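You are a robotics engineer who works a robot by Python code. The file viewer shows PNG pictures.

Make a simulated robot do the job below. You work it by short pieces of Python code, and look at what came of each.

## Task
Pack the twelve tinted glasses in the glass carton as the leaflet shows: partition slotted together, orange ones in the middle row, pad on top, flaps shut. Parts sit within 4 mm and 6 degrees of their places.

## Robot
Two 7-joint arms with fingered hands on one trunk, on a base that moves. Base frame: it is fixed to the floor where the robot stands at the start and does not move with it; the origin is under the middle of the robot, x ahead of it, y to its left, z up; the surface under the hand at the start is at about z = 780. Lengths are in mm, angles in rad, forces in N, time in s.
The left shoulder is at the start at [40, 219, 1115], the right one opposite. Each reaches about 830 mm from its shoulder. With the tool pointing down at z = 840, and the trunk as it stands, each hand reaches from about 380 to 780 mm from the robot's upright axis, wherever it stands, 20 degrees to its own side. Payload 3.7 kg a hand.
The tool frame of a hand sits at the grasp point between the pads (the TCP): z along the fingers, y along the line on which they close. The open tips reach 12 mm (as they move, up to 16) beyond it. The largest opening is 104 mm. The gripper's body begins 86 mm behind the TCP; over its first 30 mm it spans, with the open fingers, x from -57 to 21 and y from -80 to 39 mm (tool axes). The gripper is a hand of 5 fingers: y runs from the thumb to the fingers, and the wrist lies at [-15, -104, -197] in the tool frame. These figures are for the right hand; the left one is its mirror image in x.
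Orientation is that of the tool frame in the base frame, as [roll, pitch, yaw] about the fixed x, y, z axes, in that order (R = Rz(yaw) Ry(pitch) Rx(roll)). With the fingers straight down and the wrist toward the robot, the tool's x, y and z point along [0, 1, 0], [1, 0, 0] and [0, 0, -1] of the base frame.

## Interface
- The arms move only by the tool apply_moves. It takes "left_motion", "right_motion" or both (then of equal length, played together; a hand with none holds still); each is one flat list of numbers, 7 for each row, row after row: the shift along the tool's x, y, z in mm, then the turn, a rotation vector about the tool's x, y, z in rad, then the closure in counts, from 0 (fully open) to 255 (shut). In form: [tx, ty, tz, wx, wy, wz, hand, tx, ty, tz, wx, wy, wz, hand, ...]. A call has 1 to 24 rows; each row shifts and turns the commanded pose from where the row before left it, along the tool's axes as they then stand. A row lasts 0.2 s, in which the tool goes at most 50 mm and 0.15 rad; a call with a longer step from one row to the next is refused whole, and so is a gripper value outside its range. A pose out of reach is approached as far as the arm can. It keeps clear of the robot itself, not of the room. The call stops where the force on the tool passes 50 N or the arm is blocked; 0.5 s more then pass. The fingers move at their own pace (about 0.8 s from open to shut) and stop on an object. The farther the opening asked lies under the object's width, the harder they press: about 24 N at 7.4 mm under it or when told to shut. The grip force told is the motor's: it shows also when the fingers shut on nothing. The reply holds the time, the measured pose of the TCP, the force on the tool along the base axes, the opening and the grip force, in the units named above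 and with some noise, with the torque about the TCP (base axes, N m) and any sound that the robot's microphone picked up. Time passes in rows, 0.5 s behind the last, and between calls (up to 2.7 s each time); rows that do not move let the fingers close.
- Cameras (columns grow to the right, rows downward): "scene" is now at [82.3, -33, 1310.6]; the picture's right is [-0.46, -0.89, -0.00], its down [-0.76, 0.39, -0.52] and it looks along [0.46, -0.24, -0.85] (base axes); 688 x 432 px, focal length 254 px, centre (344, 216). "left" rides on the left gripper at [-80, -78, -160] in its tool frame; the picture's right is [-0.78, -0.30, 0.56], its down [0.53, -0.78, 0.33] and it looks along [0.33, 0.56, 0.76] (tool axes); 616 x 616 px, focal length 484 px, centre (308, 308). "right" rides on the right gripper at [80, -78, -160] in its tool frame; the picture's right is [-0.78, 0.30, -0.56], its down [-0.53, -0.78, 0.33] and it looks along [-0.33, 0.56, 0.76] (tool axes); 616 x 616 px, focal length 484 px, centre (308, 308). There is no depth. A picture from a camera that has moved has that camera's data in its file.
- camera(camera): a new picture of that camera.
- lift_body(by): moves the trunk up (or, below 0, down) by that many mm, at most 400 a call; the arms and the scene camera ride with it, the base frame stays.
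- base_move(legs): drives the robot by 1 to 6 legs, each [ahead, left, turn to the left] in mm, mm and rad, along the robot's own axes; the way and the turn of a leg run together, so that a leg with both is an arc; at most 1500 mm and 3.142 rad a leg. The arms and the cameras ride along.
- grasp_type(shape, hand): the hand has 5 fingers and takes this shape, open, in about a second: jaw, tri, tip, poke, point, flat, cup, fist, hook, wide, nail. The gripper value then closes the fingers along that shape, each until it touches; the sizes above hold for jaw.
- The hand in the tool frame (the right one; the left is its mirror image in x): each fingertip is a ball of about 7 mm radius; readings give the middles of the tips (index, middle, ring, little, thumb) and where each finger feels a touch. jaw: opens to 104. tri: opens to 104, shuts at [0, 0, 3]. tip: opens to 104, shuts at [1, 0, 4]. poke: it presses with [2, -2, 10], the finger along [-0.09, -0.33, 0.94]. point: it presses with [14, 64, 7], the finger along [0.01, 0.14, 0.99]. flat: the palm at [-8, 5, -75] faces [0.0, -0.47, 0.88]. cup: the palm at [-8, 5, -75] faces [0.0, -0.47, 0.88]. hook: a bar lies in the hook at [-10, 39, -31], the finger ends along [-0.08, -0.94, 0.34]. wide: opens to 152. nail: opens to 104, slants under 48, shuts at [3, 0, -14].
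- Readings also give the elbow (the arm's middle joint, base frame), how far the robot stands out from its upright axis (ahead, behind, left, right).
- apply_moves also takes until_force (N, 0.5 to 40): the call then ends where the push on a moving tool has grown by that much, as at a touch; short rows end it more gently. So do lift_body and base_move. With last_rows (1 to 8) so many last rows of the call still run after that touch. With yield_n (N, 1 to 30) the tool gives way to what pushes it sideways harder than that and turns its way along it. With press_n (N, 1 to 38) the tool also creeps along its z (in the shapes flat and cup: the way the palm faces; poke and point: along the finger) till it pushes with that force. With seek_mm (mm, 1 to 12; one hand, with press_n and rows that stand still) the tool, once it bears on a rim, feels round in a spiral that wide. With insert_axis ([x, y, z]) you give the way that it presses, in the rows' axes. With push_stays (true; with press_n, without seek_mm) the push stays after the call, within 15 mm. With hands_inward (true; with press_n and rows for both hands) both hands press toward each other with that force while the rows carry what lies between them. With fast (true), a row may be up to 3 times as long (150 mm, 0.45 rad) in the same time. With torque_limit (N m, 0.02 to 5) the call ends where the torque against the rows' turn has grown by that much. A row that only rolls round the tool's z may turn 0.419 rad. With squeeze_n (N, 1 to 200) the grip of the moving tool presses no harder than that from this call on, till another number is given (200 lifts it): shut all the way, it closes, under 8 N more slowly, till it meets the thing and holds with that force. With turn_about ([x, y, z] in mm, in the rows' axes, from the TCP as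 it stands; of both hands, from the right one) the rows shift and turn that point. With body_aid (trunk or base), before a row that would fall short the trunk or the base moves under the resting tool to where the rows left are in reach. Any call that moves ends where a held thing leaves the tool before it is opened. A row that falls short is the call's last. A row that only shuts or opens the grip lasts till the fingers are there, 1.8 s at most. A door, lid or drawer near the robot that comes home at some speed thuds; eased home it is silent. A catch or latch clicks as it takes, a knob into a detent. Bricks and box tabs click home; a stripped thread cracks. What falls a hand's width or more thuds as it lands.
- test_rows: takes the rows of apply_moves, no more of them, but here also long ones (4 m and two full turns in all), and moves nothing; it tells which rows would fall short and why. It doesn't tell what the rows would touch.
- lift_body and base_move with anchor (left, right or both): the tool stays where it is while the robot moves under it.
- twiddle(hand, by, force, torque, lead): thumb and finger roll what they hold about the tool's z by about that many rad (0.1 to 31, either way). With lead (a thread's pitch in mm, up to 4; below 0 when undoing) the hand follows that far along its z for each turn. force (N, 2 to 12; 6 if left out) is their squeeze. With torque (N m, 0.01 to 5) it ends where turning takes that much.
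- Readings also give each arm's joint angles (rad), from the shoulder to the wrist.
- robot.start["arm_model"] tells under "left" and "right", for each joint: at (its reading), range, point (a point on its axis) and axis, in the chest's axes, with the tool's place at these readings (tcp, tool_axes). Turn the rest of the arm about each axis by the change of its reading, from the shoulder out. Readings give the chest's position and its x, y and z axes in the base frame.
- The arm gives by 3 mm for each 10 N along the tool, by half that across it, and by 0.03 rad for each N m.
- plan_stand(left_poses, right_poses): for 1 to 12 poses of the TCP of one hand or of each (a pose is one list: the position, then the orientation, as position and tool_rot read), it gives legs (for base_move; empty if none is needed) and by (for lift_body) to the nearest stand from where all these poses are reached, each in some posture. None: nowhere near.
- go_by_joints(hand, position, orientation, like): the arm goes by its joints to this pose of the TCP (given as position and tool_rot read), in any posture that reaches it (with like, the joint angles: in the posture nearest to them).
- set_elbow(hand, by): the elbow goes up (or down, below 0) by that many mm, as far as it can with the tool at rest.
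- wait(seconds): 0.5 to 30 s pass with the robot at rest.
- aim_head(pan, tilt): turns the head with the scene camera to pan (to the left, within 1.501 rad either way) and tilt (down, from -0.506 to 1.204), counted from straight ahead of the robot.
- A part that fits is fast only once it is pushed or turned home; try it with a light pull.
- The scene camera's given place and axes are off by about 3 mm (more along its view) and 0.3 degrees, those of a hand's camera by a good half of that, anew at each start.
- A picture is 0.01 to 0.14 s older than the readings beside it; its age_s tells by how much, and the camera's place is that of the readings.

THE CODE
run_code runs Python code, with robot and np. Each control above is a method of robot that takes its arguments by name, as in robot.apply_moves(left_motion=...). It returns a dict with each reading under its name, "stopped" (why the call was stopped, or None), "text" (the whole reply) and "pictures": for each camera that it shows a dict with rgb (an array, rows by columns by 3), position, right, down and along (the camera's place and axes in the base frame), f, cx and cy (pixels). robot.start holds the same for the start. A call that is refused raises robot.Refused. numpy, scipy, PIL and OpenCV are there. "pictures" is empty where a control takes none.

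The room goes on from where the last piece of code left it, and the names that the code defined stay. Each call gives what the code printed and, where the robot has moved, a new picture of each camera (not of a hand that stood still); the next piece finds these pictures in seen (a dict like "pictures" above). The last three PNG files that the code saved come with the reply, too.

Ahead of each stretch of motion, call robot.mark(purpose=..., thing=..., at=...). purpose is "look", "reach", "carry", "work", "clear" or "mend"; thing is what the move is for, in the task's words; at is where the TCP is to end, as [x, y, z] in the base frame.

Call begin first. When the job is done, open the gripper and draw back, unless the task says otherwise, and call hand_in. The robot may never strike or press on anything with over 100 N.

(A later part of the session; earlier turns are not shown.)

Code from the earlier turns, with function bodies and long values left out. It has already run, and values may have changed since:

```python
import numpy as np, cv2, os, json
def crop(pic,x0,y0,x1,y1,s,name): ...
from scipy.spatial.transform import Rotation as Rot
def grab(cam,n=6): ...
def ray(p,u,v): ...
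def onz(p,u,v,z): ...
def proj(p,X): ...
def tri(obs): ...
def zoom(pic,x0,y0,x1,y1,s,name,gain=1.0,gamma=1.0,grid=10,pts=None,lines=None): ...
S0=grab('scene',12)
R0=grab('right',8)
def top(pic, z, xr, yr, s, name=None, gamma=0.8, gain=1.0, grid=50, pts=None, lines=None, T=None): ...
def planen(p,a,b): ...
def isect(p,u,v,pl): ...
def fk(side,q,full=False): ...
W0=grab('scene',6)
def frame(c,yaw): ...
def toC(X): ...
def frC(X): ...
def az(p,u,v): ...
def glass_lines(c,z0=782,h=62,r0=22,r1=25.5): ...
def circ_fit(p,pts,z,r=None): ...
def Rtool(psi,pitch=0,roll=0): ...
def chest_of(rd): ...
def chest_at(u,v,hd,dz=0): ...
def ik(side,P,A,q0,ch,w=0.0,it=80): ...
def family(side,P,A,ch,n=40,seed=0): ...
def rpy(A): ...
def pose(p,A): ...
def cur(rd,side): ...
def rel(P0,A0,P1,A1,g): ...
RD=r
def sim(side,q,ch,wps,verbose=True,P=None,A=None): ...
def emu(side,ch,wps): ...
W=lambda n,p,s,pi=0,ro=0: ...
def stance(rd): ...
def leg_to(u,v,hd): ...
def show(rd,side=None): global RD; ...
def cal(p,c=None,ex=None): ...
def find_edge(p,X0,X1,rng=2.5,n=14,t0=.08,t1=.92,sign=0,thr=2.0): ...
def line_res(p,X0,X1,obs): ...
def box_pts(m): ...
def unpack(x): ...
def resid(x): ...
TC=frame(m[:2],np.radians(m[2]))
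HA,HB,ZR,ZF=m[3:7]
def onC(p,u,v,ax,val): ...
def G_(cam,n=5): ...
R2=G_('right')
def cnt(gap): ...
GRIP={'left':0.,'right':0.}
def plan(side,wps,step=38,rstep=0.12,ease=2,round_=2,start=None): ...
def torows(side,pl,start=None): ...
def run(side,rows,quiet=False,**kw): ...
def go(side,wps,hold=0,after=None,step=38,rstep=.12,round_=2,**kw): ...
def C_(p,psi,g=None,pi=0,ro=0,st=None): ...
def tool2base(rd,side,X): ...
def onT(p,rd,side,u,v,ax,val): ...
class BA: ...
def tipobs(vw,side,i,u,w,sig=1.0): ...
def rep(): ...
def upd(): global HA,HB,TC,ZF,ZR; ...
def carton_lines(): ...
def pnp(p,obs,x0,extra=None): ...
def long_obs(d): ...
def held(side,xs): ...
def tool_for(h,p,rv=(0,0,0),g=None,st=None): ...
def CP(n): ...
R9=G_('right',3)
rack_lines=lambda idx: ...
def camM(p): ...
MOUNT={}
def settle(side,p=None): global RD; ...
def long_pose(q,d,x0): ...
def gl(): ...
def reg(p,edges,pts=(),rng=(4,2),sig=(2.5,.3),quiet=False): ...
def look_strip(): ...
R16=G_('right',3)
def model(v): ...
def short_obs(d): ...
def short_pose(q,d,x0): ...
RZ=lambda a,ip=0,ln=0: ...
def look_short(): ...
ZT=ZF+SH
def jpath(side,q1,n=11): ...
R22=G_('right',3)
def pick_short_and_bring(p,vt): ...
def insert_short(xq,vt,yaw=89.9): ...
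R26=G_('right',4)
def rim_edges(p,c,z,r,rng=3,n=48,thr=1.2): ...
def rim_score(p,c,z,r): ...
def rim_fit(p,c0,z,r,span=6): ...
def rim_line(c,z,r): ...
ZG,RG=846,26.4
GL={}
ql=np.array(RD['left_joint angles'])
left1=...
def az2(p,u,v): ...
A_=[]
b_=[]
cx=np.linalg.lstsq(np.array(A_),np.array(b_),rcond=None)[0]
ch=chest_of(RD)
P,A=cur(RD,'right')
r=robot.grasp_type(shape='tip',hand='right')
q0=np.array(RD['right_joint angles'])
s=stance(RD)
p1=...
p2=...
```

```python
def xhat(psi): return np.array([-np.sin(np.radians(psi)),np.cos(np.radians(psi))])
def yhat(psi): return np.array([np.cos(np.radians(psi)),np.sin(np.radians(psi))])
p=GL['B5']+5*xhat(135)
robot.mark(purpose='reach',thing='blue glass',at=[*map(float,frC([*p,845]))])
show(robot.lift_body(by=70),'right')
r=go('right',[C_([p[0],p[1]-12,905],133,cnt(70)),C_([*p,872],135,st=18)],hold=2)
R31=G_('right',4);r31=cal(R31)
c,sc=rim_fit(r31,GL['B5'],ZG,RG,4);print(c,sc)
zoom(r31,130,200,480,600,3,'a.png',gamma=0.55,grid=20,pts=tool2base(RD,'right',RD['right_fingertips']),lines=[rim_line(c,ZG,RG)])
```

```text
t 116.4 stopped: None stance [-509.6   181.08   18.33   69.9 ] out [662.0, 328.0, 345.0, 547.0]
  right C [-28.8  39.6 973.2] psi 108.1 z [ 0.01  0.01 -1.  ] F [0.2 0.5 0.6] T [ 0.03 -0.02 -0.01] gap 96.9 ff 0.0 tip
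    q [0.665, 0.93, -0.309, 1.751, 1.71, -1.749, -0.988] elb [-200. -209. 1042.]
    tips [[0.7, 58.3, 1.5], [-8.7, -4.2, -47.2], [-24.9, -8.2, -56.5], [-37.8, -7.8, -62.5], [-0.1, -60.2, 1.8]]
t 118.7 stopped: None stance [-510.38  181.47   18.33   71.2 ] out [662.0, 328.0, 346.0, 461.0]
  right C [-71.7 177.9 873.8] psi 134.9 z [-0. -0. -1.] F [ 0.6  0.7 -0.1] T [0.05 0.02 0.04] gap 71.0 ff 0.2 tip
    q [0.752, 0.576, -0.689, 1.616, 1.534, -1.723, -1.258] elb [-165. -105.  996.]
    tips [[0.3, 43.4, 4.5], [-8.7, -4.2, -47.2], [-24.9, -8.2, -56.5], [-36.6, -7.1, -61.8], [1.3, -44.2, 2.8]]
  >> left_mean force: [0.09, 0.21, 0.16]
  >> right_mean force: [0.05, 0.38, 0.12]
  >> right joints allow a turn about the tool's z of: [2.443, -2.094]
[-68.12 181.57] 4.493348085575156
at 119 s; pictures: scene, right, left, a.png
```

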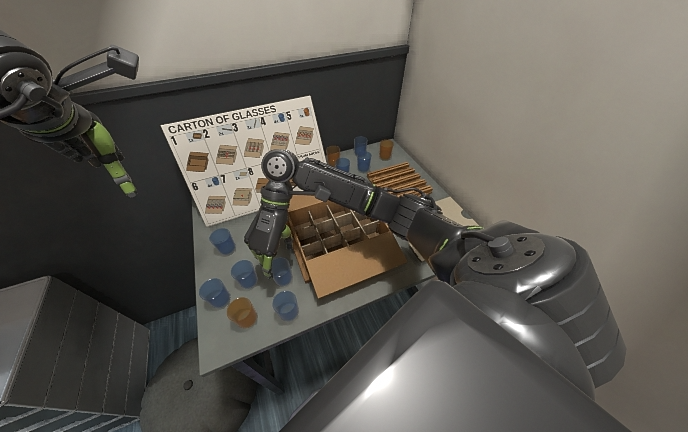

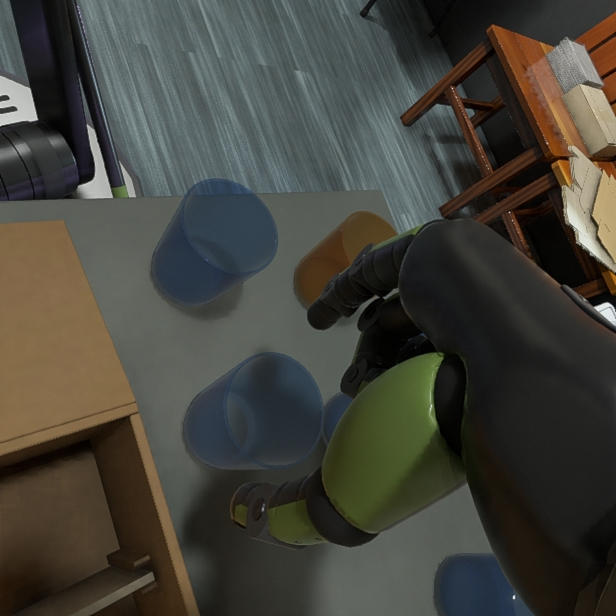

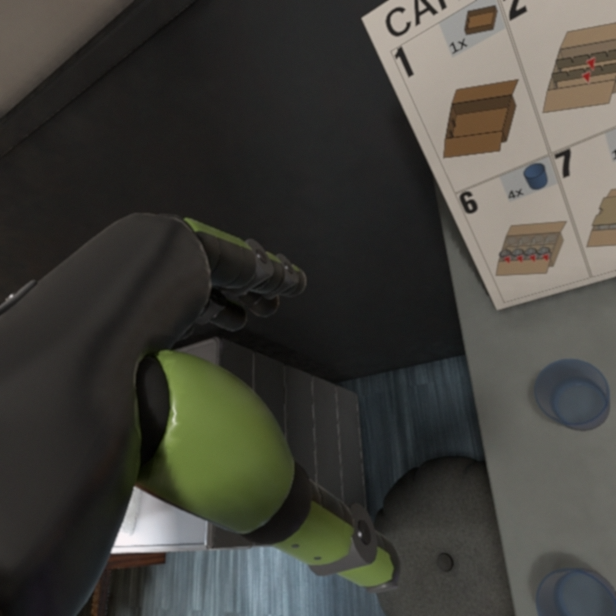

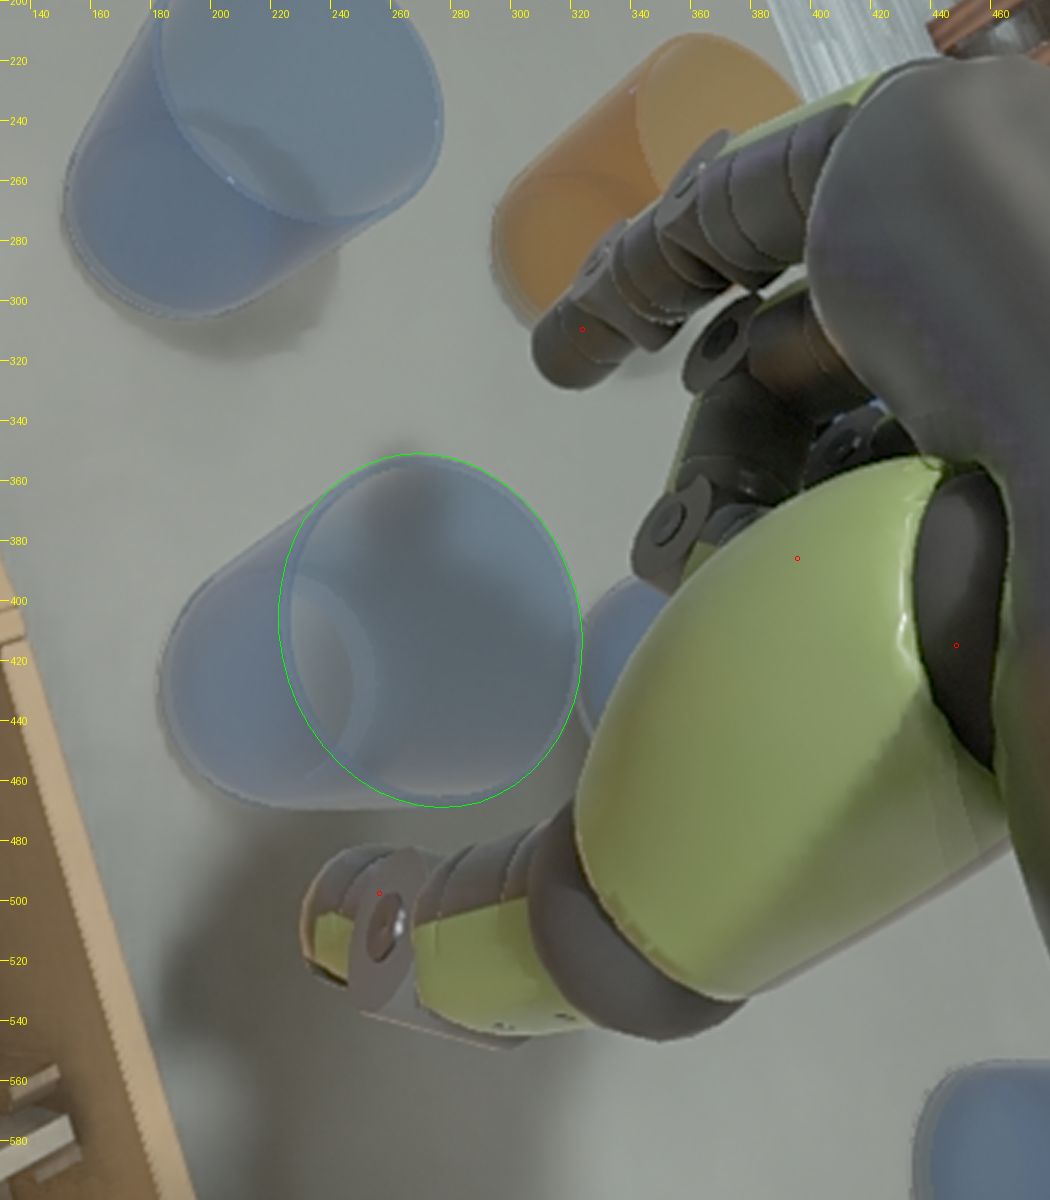

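```python
r=go('right',[C_([*(c+4.5*xhat(135)),845],135,cnt(68))],step=9,round_=1.5)
r=run('right',[[0,0,0,0,0,0,255]],squeeze_n=8)
R32=G_('right',3)
zoom(cal(R32),130,200,480,600,2.6,'a.png',gamma=0.55,grid=20,pts=tool2base(RD,'right',RD['right_fingertips']),lines=[rim_line(c,ZG,RG)])
```

```text
t 120.2 stopped: None stance [-510.29  181.58   18.33   71.2 ] out [662.0, 328.0, 346.0, 460.0]
  right C [-71.9 176.9 842.7] psi 134.9 z [-0.   -0.01 -1.  ] F [-0.1 -0.2  0.2] T [-0.    0.01  0.  ] gap 68.3 ff 0.0 tip
    q [0.714, 0.571, -0.707, 1.58, 1.501, -1.682, -1.316] elb [-176. -109.  988.]
    tips [[-0.2, 40.5, 3.9], [-8.7, -4.2, -47.2], [-25.2, -6.9, -55.2], [-36.6, -7.1, -61.8], [-0.1, -42.9, 2.3]]
  >> right joints allow a turn about the tool's z of: [2.967, -2.094]
t 121.9 stopped: None stance [-510.38  181.47   18.33   71.2 ] out [662.0, 328.0, 346.0, 459.0]
  right C [-69.  177.3 846.1] psi 134.8 z [ 0.   -0.01 -1.  ] F [ 0.6  0.2 -0.5] T [-0.03 -0.02 -0.01] gap 45.4 ff 8.3 tip
    q [0.716, 0.569, -0.707, 1.576, 1.499, -1.682, -1.318] elb [-176. -107.  986.]
    tips [[-0.1, 27.5, 4.8], [-9.2, -4.1, -50.4], [-24.6, -6.9, -60.5], [-35.6, -8.1, -66.4], [0.0, -31.0, 2.4]]
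  >> left_mean force: [0.23, -0.13, -0.27]
  >> right_mean force: [-0.01, -0.12, -0.1]
  >> right_touch: [[-0.4, 22.3, 4.5], -, -, -, [-0.1, -27.0, 2.1]]
  >> right joints allow a turn about the tool's z of: [2.967, -2.094]
at 122 s; pictures: scene, right, a.png
```

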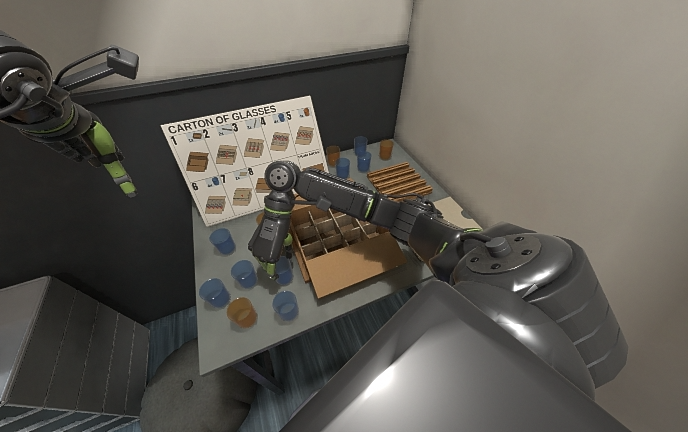

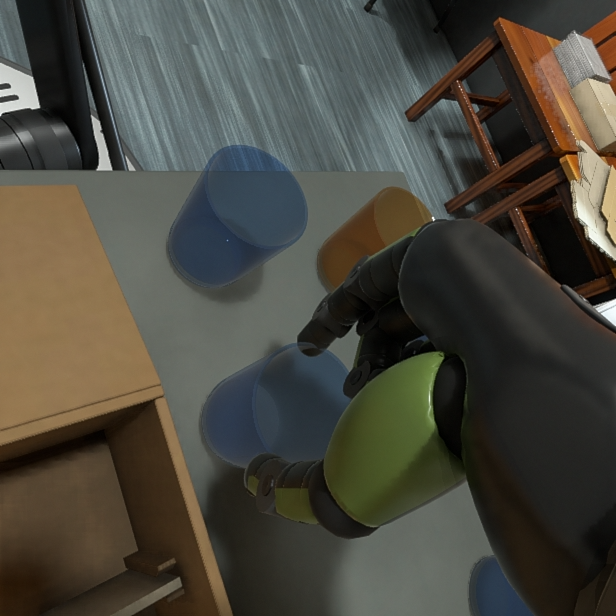

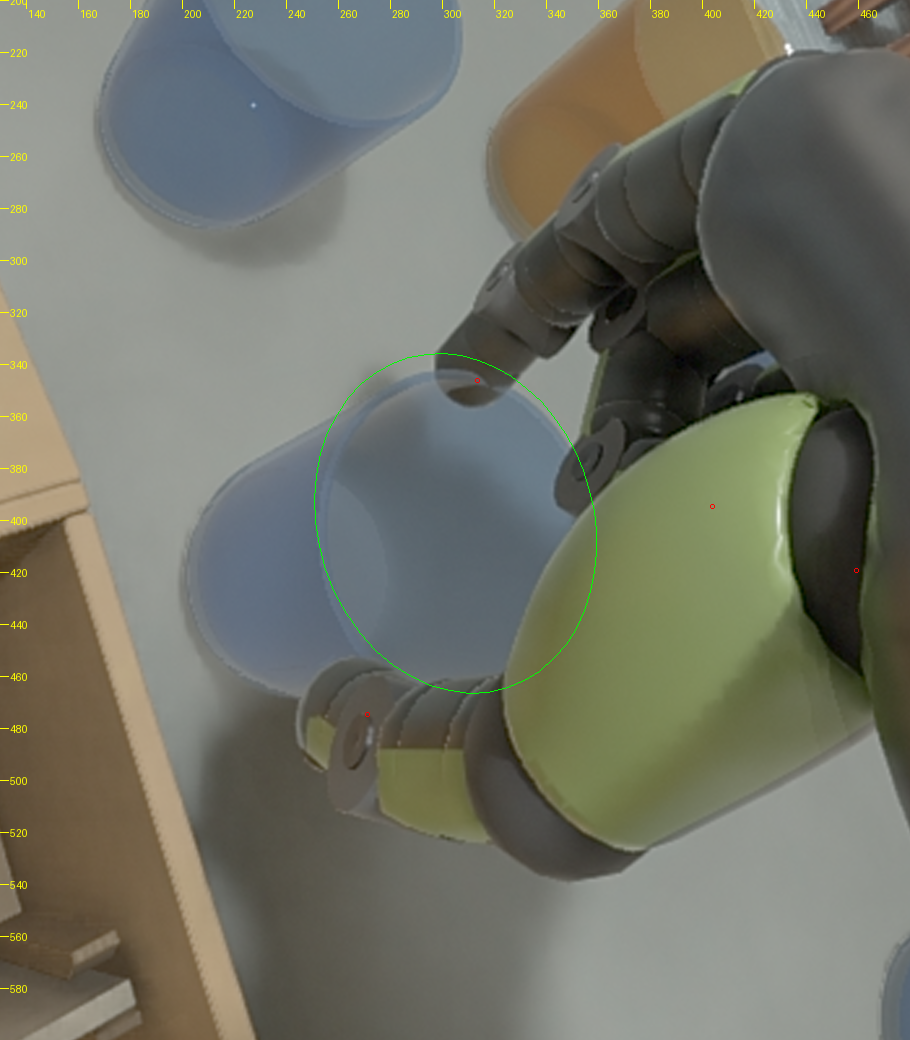

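```python
EST={s:cur(RD,s) for s in('left','right')}
def blend(side,P,A,k):
    P0,A0=EST[side];EST[side]=(P0+k*(P-P0),A0@Rot.from_rotvec(k*Rot.from_matrix(A0.T@A).as_rotvec()).as_matrix())
def campose(side,p):
    A=camM(p)@MOUNT[side][1].T;return np.array(p['position'])-A@np.array([80. if side=='right' else -80.,-78,-160]),A
_plan,_torows=plan,torows
def plan(side,wps,step=38,rstep=.12,ease=2,round_=2,start=None): return _plan(side,wps,step,rstep,ease,round_,EST[side] if start is None else start)
def torows(side,pl,start=None): return _torows(side,pl,EST[side] if start is None else start)
def run(side,rows,quiet=False,**kw):
    global RD
    for i in range(0,len(rows),24):
        r=robot.apply_moves(**{side+'_motion':[float(v) for row in rows[i:i+24] for v in row]},**kw)
        GRIP[side]=rows[min(i+23,len(rows)-1)][6];P,A=EST[side]
        for row in rows[i:i+24]: P=P+A@np.array(row[:3]);A=A@Rot.from_rotvec(row[3:6]).as_matrix()
        EST[side]=(P,A);Pm,Am=cur(r,side)
        if r['stopped'] or np.linalg.norm(Pm-P)>7 or 'press_n' in kw or 'yield_n' in kw: EST[side]=(Pm,Am)
        elif np.linalg.norm(r[side+'_ft_force'])<2.5: blend(side,Pm,Am,.25)
        if r['stopped']:break
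    RD=r
    if not quiet or r['stopped']: show(r,side);print('    est',toC(EST[side][0]).round(1))
    return r
def resync(r):
    global RD
    RD=r
    for s in EST: EST[s]=cur(r,s)
def held(side,xs):
    P,A=EST[side];Ro=TC[:3,:3]@Rot.from_rotvec(xs[3:]).as_matrix();return A.T@(frC(xs[:3])-P),A.T@Ro
print(toC(campose('right',R31)[0]),toC(campose('right',R32)[0]))
EST['right']=(frC([-70.6,177.6,844.5]),EST['right'][1])
CELL=lambda r,c:np.array([r*58.65,c*58.7-88.05+0.3])
p=toC(EST['right'][0]);t=CELL(1,3)+6*xhat(135)
robot.mark(purpose='carry',thing='blue glass',at=[*map(float,frC([*t,849]))])
r=go('right',[C_([p[0],p[1],865],135,255,st=12),C_([p[0],p[1],922],135,st=25),C_([p[0]+25,p[1]-20,935],135,st=28),C_([*t,935],135,st=30),C_([*t,918],135,st=12)],hold=2)
R33=G_('right',4);r33=cal(R33)
zoom(r33,130,260,400,560,4,'a.png',gamma=0.55,grid=20,pts=tool2base(RD,'right',RD['right_fingertips']))
```

```text
[-70.46 175.7  871.87] [-70.95 177.23 843.86]
t 125.6 stopped: None stance [-509.19  182.26   18.33   71.  ] out [662.0, 328.0, 346.0, 481.0]
  right C [ 54.3  84.  918.7] psi 135.0 z [ 0.    0.01 -1.  ] F [-0.2  1.  -0.2] T [0.02 0.   0.01] gap 45.3 ff 7.6 tip
    q [1.107, 0.667, -0.85, 1.063, 1.702, -1.843, -1.672] elb [-124. -113. 1083.]
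    tips [[-0.1, 27.5, 4.8], [-7.7, -3.3, -58.1], [-25.3, -5.1, -65.6], [-37.4, -5.5, -69.4], [0.0, -31.0, 2.4]]
  >> left_mean force: [0.18, 0.09, 0.05]
  >> right_mean force: [0.04, -0.04, -0.64]
  >> right_touch: [[0.4, 23.7, 3.6], -, -, -, [-1.7, -27.0, 1.4]]
  >> right joints allow a turn about the tool's z of: [4.363, -1.396]
    est [ 54.4  84.1 918.2]
at 126 s; pictures: scene, right, a.png
```

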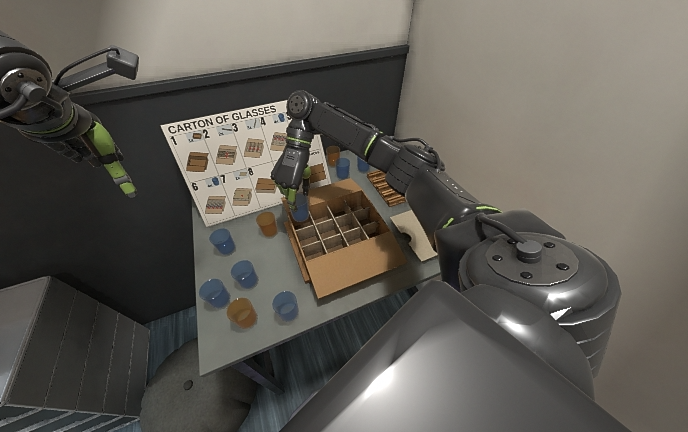

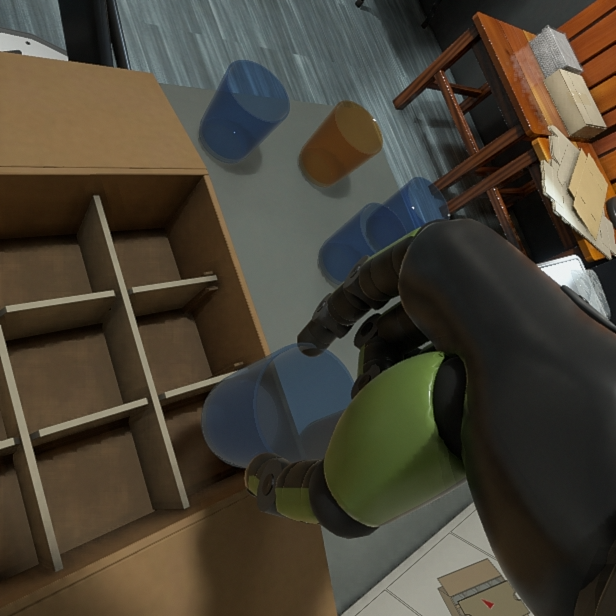

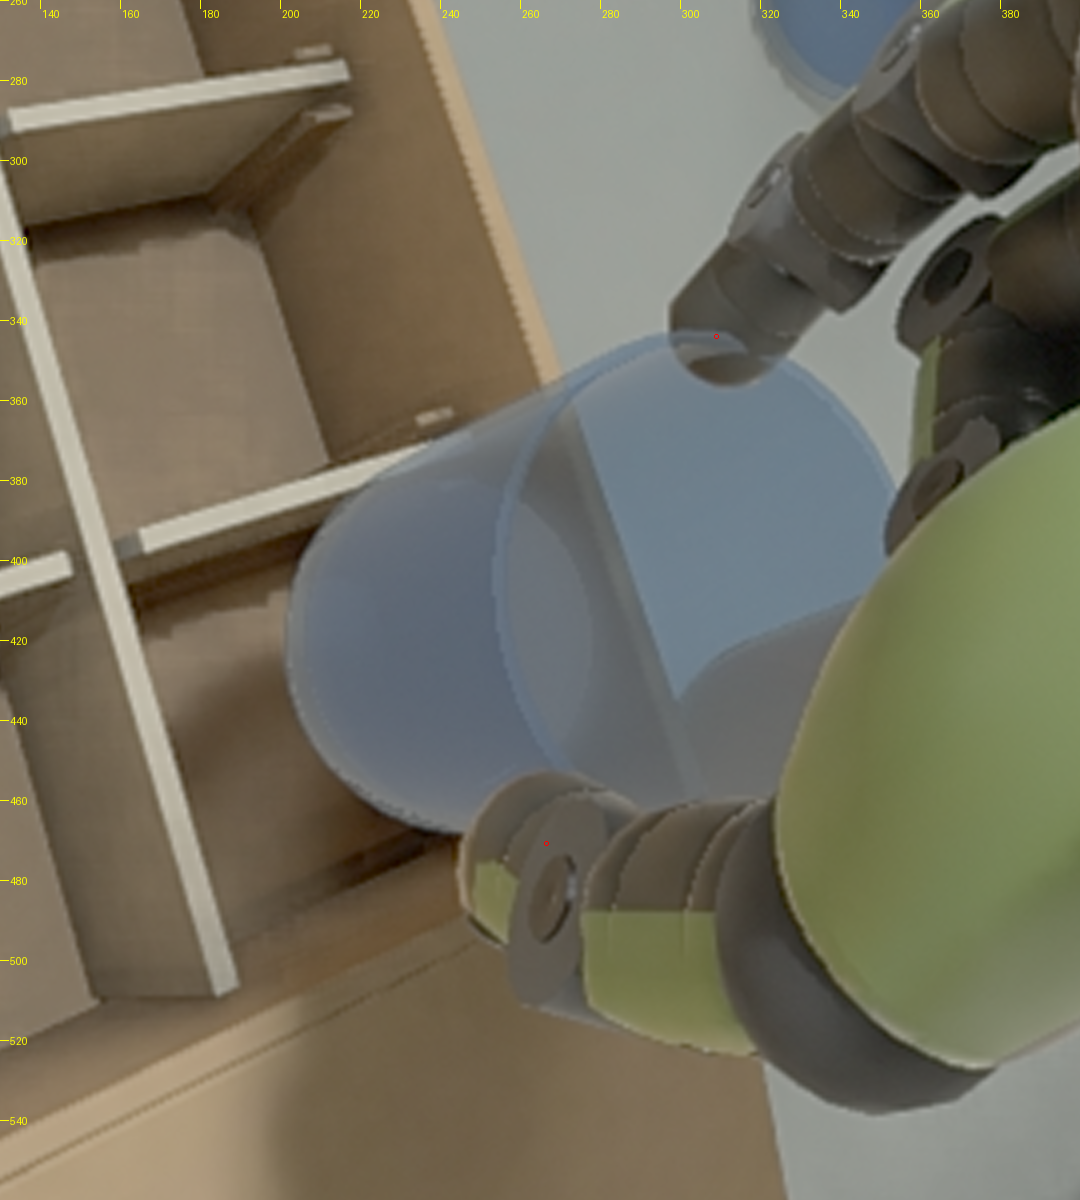

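```python
from scipy.optimize import minimize
def grid_pts():
    P_=[];N_=[]
    for u in(-29.7,29.3):
        for v0 in(-88,-29,30,88):
            for v in np.arange(v0-20,v0+20.1,4):P_.append((u,v,ZT));N_.append((1,0,0))
    for v in(59.2,0.4,-58.4):
        for u in np.arange(-82,82.1,4):
            if abs(abs(u)-29.5)>4:P_.append((u,v,ZT));N_.append((0,1,0))
    for s in(1,-1):
        for u in np.arange(-82,82.1,4):P_.append((u,s*(HA+1.5),ZR));N_.append((0,1,0))
    return np.array(P_,float),np.array(N_,float)
GP,GN=grid_pts()
HANDPOLY=np.array([(616,616),(520,616),(462,470),(372,542),(300,535),(225,520),(235,450),(320,440),(335,385),(292,345),(330,290),(400,228),(450,212),(616,310)],np.int32)
def samp(a,q): return cv2.remap(a,(q[None,:,0]-.5).astype(np.float32),(q[None,:,1]-.5).astype(np.float32),cv2.INTER_LINEAR)[0]
def greg(p,span=4,name=None):
    c=cal(p);a=np.log(cv2.GaussianBlur(np.asarray(p['rgb'],np.float32).mean(2),(0,0),.7)+8)
    q=proj(c,frC(GP));ok=np.array([6<x<610 and 6<y<610 and cv2.pointPolygonTest(HANDPOLY,(float(x),float(y)),False)<0 for x,y in q])
    P_,N_=GP[ok],GN[ok]
    def sc(e):
        cc=cal(p,None,np.r_[TC[:3,:3]@e[:3],TC[:3,:3]@e[3:]]);f=lambda d:samp(a,proj(cc,frC(P_+d*N_)))
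        return np.mean(np.clip(f(1)-f(2),-.05,.35)+np.clip(f(-1)-f(-2),-.05,.35))
    g=np.arange(-span,span+.1,1.)
    b=max((sc(np.array([x,y,z,0,0,0.])),x,y,z) for x in g for y in g for z in(-2,0,2))
    o=minimize(lambda e:-sc(e)+.0015*(e[2]/1.2)**2+.0015*np.sum((e[3:]/.15)**2),np.r_[b[1:],0,0,0.],method='Powell',options=dict(xtol=.03,ftol=1e-4))
    e=o.x;cc=cal(p,None,np.r_[TC[:3,:3]@e[:3],TC[:3,:3]@e[3:]]);print('greg n',ok.sum(),'score %.2f'%sc(e),'e',e.round(2));return cc
def toolcam(p,side='right'):
    """calibrated camera in the tool frame"""
    q=dict(p);q['position']=np.array([80.,-78,-160]);q['right'],q['down'],q['along']=MOUNT[side][1].T;return cal(q)
def tool_from(cc,side='right'):
    t=toolcam(cc,side);A=camM(cc)@camM(t).T;return np.array(cc['position'])-A@t['position'],A
def held_glass(p,ymid=None,z0=-2):
    t=toolcam(p);a=cv2.GaussianBlur(np.asarray(p['rgb'],np.float32),(0,0),0.9);gx=cv2.Sobel(a,-1,1,0)/8;gy=cv2.Sobel(a,-1,0,1)/8
    th=np.linspace(0,2*np.pi,120,endpoint=False)
    def ring(c,r): return proj(t,np.stack([c[0]+r*np.cos(th),c[1]+r*np.sin(th),np.full_like(th,c[2])],1))
    q=ring((-4,-2,z0),RG);ok=(q[:,1]<445)&(q[:,0]<350)&~((q[:,0]>295)&(q[:,0]<328)&(q[:,1]<360))&~((q[:,0]>325)&(q[:,1]>385))
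    def sc(c):
        q=ring(c,RG);d=np.roll(q,-1,0)-np.roll(q,1,0);d/=np.linalg.norm(d,axis=1)[:,None]
        return np.minimum(np.linalg.norm(-samp(gx,q)*d[:,1:2]+samp(gy,q)*d[:,0:1],axis=1),5)[ok].mean()
    b=max((sc((x,y,z0)),x,y) for x in np.arange(-12,8,.4) for y in np.arange(-7,4,.4))
    return np.array([b[1],b[2],z0]),b[0]
q33=greg(R33);Pt,At=tool_from(q33);print('tool by picture',toC(Pt),'est',toC(EST['right'][0]))
for z0 in(-4,-2,0): print(held_glass(R33,z0=z0))
hg,_=held_glass(R33);print('glass',toC(Pt+At@hg),'cell',CELL(1,3))
def gridlines(): return [frC([[u,-115,ZT],[u,115,ZT]]) for u in(-29.7,29.3)]+[frC([[-85.6,v,ZT],[85.6,v,ZT]]) for v in(59.2,.4,-58.4)]+carton_lines()[:1]
g=toC(Pt+At@hg)
zoom(q33,0,150,420,600,2.6,'a.png',gamma=0.55,grid=0,lines=gridlines()+[rim_line(g,g[2],RG),rim_line(g,g[2]-61,21.3)])
```

```text
greg n 143 score 0.52 e [-2.39  0.59 -2.4  -0.04  0.01  0.23]
tool by picture [ 51.16  84.48 916.33] est [ 54.38  84.09 918.17]
(array([-6.4, -2.6, -4. ]), np.float64(4.58619543900174))
(array([-7.2, -1.8, -2. ]), np.float64(4.568171120035893))
(array([-8., -1.,  0.]), np.float64(4.485684646401017))
glass [ 57.51  88.31 918.35] cell [58.65 88.35]
at 126 s; pictures: a.png
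```

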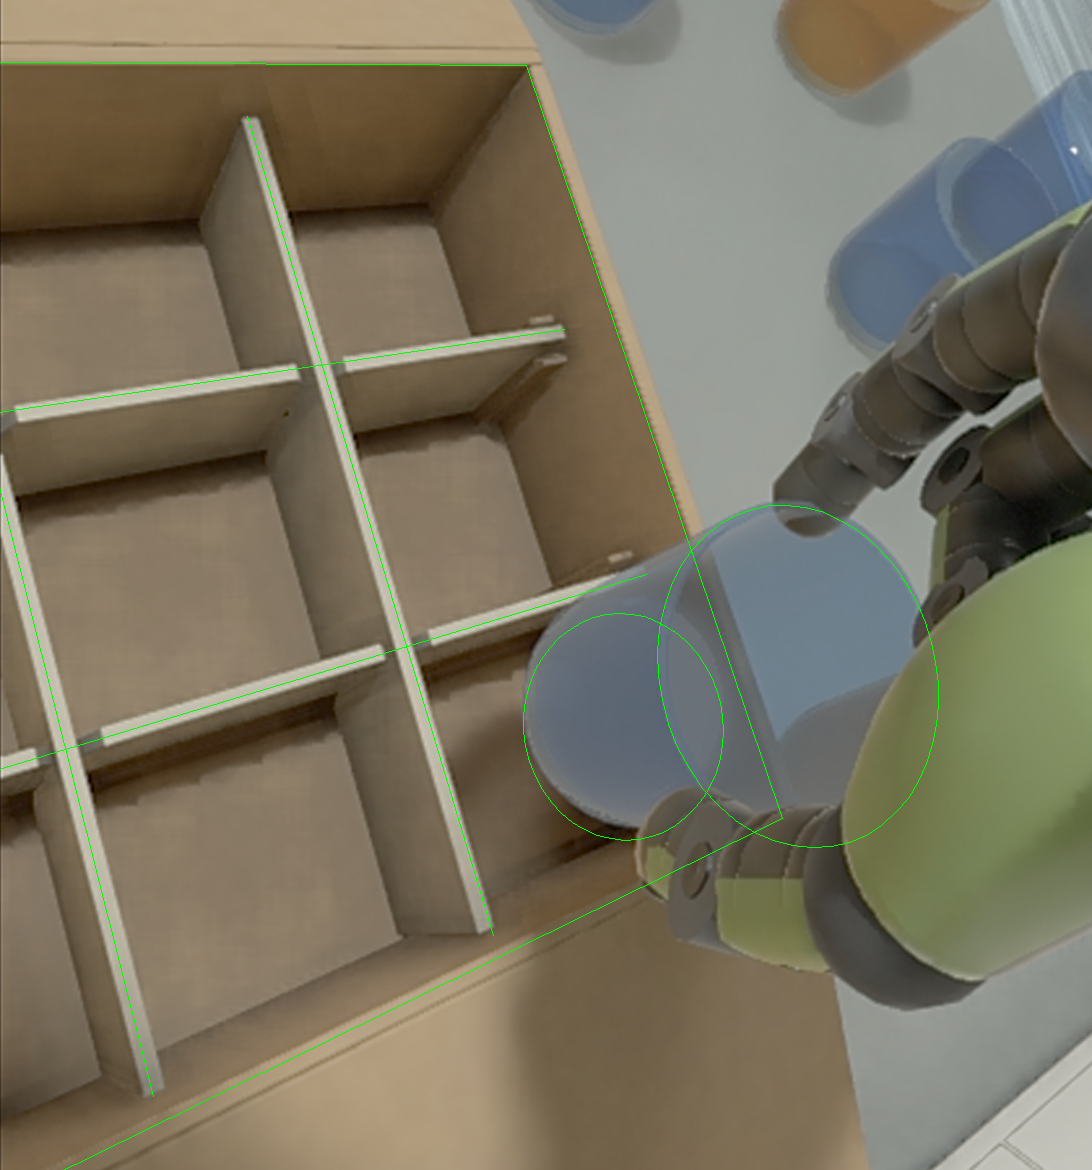

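```python
def lower_glass(g,target,ztcp=847.5):
    P,A=EST['right'];d=TC[:3,:3]@np.r_[target-g[:2],0];z=P[2]
    r=go('right',[(P+d+[0,0,-10],A,255,10),(P+d+[0,0,866-z],A,255,18)],round_=1,quiet=True)
    P,A=EST['right']
    return go('right',[(P+[0,0,ztcp-P[2]],A,255,4)],round_=1,until_force=3)
r=lower_glass(g,CELL(1,3)+[-.7,-.7])
R34=G_('right',3);q34=greg(R34);Pt,At=tool_from(q34);hg,_=held_glass(R34);print(toC(Pt),hg,toC(Pt+At@hg))
zoom(q34,130,260,400,560,3.5,'a.png',gamma=0.55,grid=0)
```

```text
t 128.6 stopped: None stance [-509.3   182.35   18.33   71.  ] out [662.0, 328.0, 346.0, 469.0]
  right C [ 54.4  83.5 848.5] psi 135.0 z [ 0.    0.01 -1.  ] F [ 0.3 -0.2 -0.7] T [-0.03 -0.    0.01] gap 45.1 ff 8.5 tip
    q [1.016, 0.623, -0.867, 0.962, 1.639, -1.751, -1.801] elb [-131. -103. 1055.]
    tips [[-0.1, 27.5, 4.8], [-7.7, -3.3, -58.1], [-25.3, -5.1, -65.6], [-37.4, -5.5, -69.4], [0.0, -31.0, 2.4]]
  >> right_touch: [[0.0, 22.6, 4.2], -, -, -, [-1.1, -26.9, 2.2]]
  >> right joints allow a turn about the tool's z of: [4.363, -1.396]
    est [ 54.5  83.7 847.8]
greg n 128 score 0.58 e [-3.24  0.88 -0.6  -0.13 -0.03  0.2 ]
[ 51.24  84.11 847.36] [-7.6 -2.2 -2. ] [ 58.16  87.94 849.37]
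at 129 s; pictures: scene, right, a.png
```

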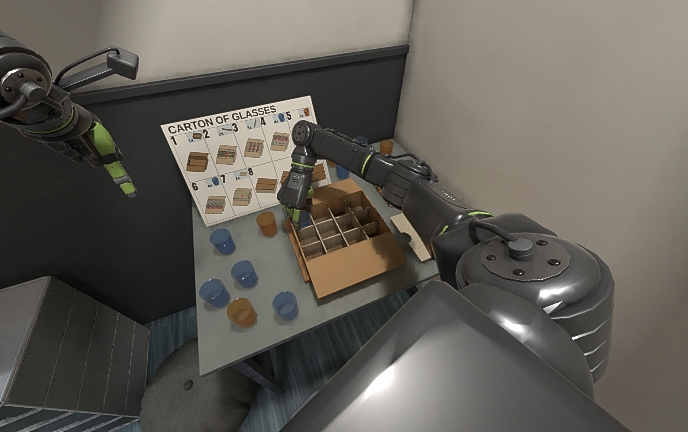

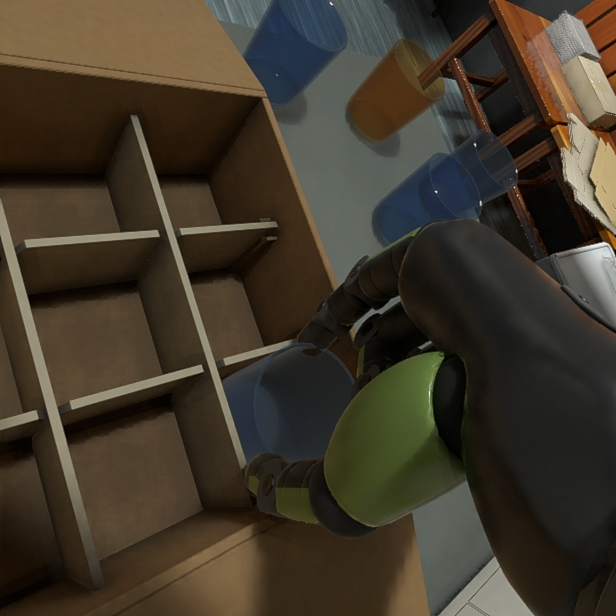

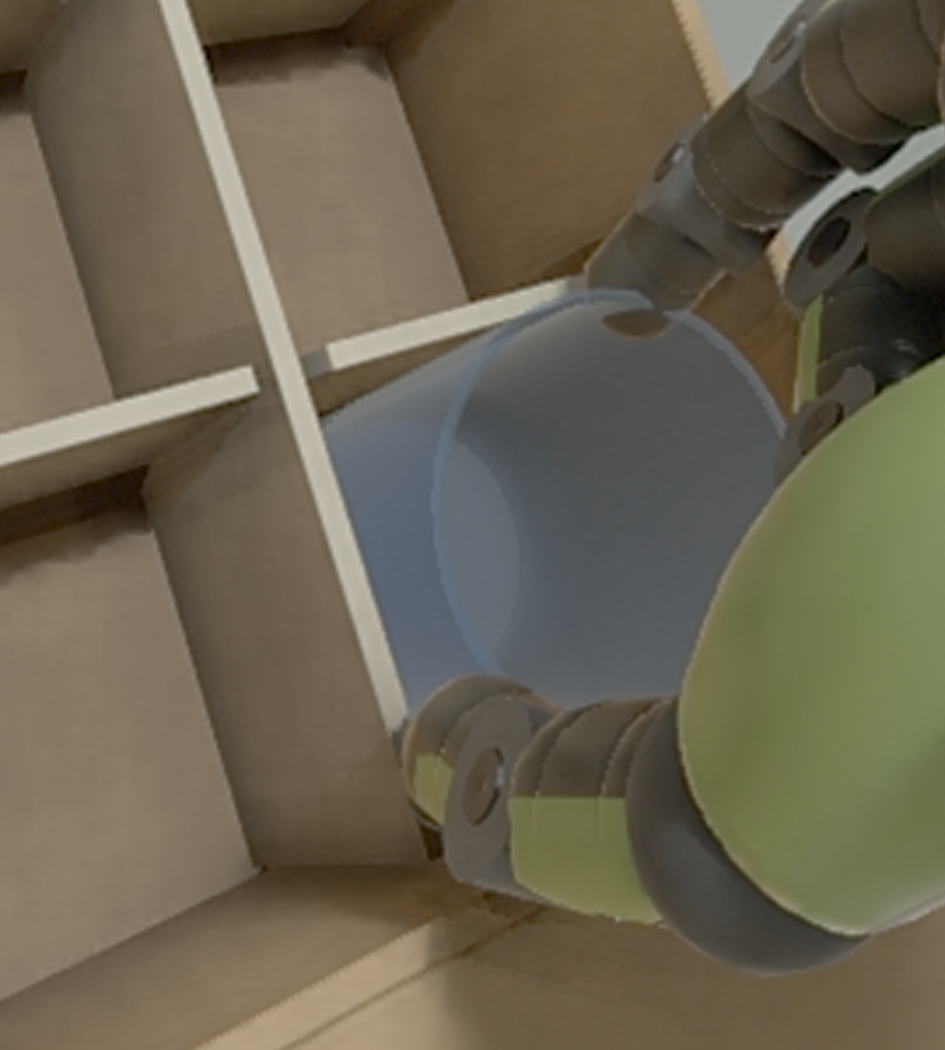

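```python
r=run('right',[[0,0,1.2,0,0,0,255]],quiet=True)
robot.mark(purpose='clear',thing='blue glass',at=[*map(float,EST['right'][0]+[0,0,50])])
r=run('right',[[0,-1,0,0,0,0,cnt(54)],[0,0,0,0,0,0,cnt(54)],[0,0,0,0,0,0,cnt(54)]])
R35=G_('right',2);zoom(cal(R35),130,260,400,560,3,'a.png',gamma=0.55,grid=0)
```

```text
t 130.1 stopped: None stance [-509.74  182.58   18.34   71.  ] out [662.0, 328.0, 346.0, 468.0]
  right C [ 55.1  84.4 847.2] psi 135.0 z [-0.    0.01 -1.  ] F [-2.1  0.6  0.9] T [-0.01 -0.   -0.04] gap 52.4 ff 0.1 tip
    q [1.014, 0.621, -0.867, 0.956, 1.637, -1.747, -1.805] elb [-129. -104. 1056.]
    tips [[0.3, 32.7, 4.0], [-7.7, -3.3, -58.1], [-25.3, -5.1, -65.6], [-37.4, -5.5, -69.4], [-0.1, -34.8, 3.2]]
  >> left_mean force: [-0.14, -0.25, 0.2]
  >> right_mean force: [-0.96, 0.55, 0.3]
  >> right_touch: [-, -, -, -, [-5.5, -44.2, -6.4]]
  >> right joints allow a turn about the tool's z of: [4.363, -1.396]
    est [ 55.1  83.4 847. ]
at 130 s; pictures: scene, right, a.png
```

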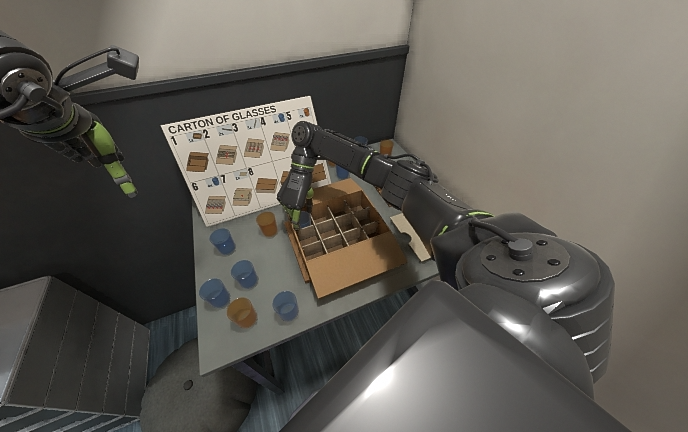

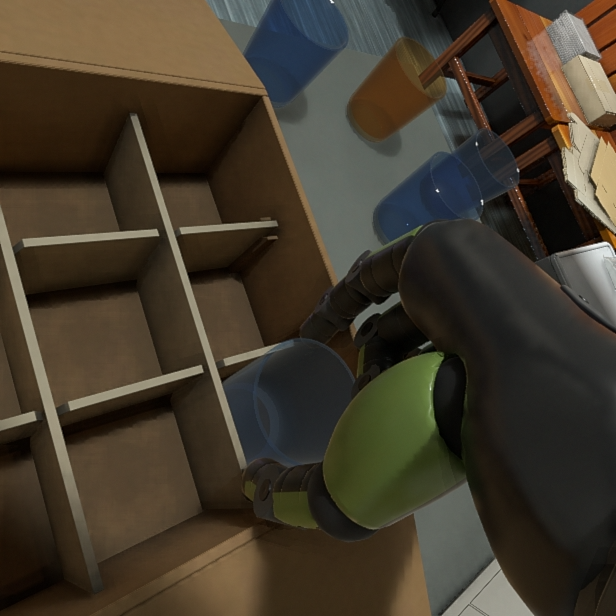

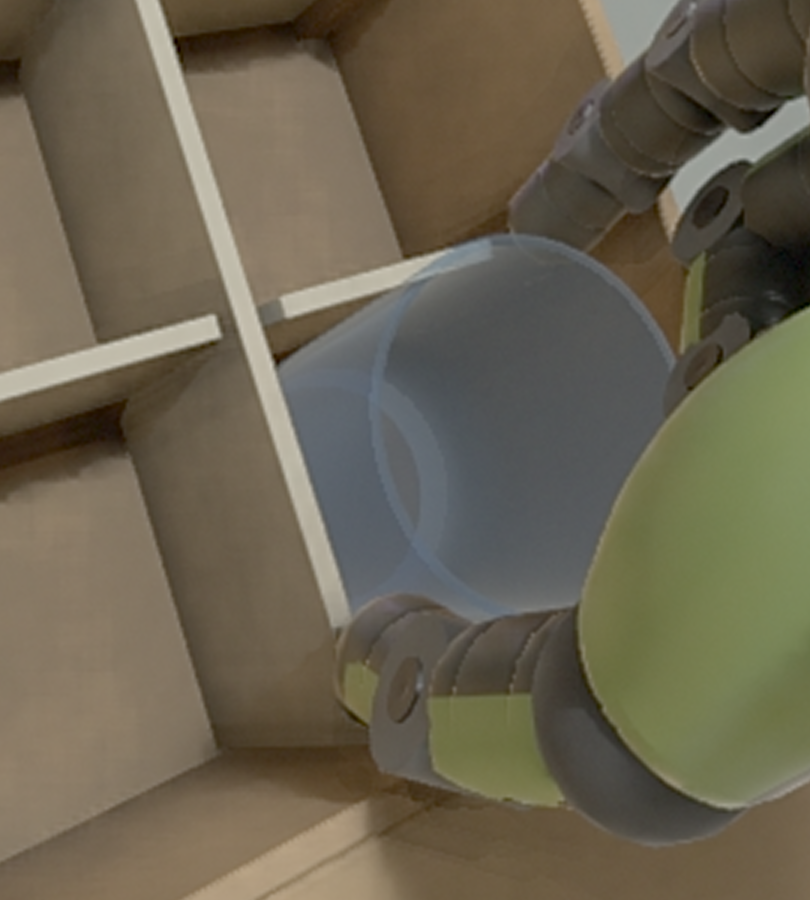

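```python
robot.mark(purpose="clear",thing="blue glass in the far row",at=[float(v) for v in frC([54,84,900])])
P,A=EST['right']
d=A@np.array([0,1.0,0])
r=go('right',[(P+d+[0,0,6],A,None,6),(P+d+[0,0,53],A,None,22)],round_=1)
p=G_('right',4);zoom(p,0,0,616,616,1.6,'a.png',gamma=.8,grid=0)
ps=G_('scene',4);zoom(ps,100,30,500,330,3,'b.png',gamma=.8,grid=0)
```

```text
t 131.6 stopped: None stance [-509.19  182.26   18.33   71.  ] out [662.0, 328.0, 346.0, 478.0]
  right C [ 53.7  82.3 898.7] psi 135.0 z [-0.    0.01 -1.  ] F [ 0.1 -0.2 -0.8] T [ 0.   -0.02 -0.03] gap 54.2 ff 0.0 tip
    q [1.068, 0.656, -0.831, 1.047, 1.669, -1.827, -1.702] elb [-125. -112. 1071.]
    tips [[0.3, 32.7, 4.0], [-9.1, -4.8, -49.2], [-24.9, -6.3, -58.4], [-35.5, -8.3, -64.2], [-0.1, -34.8, 3.2]]
  >> right joints allow a turn about the tool's z of: [4.363, -1.396]
    est [ 54.2  83.6 899.7]
at 132 s; pictures: scene, right, a.png, b.png
```

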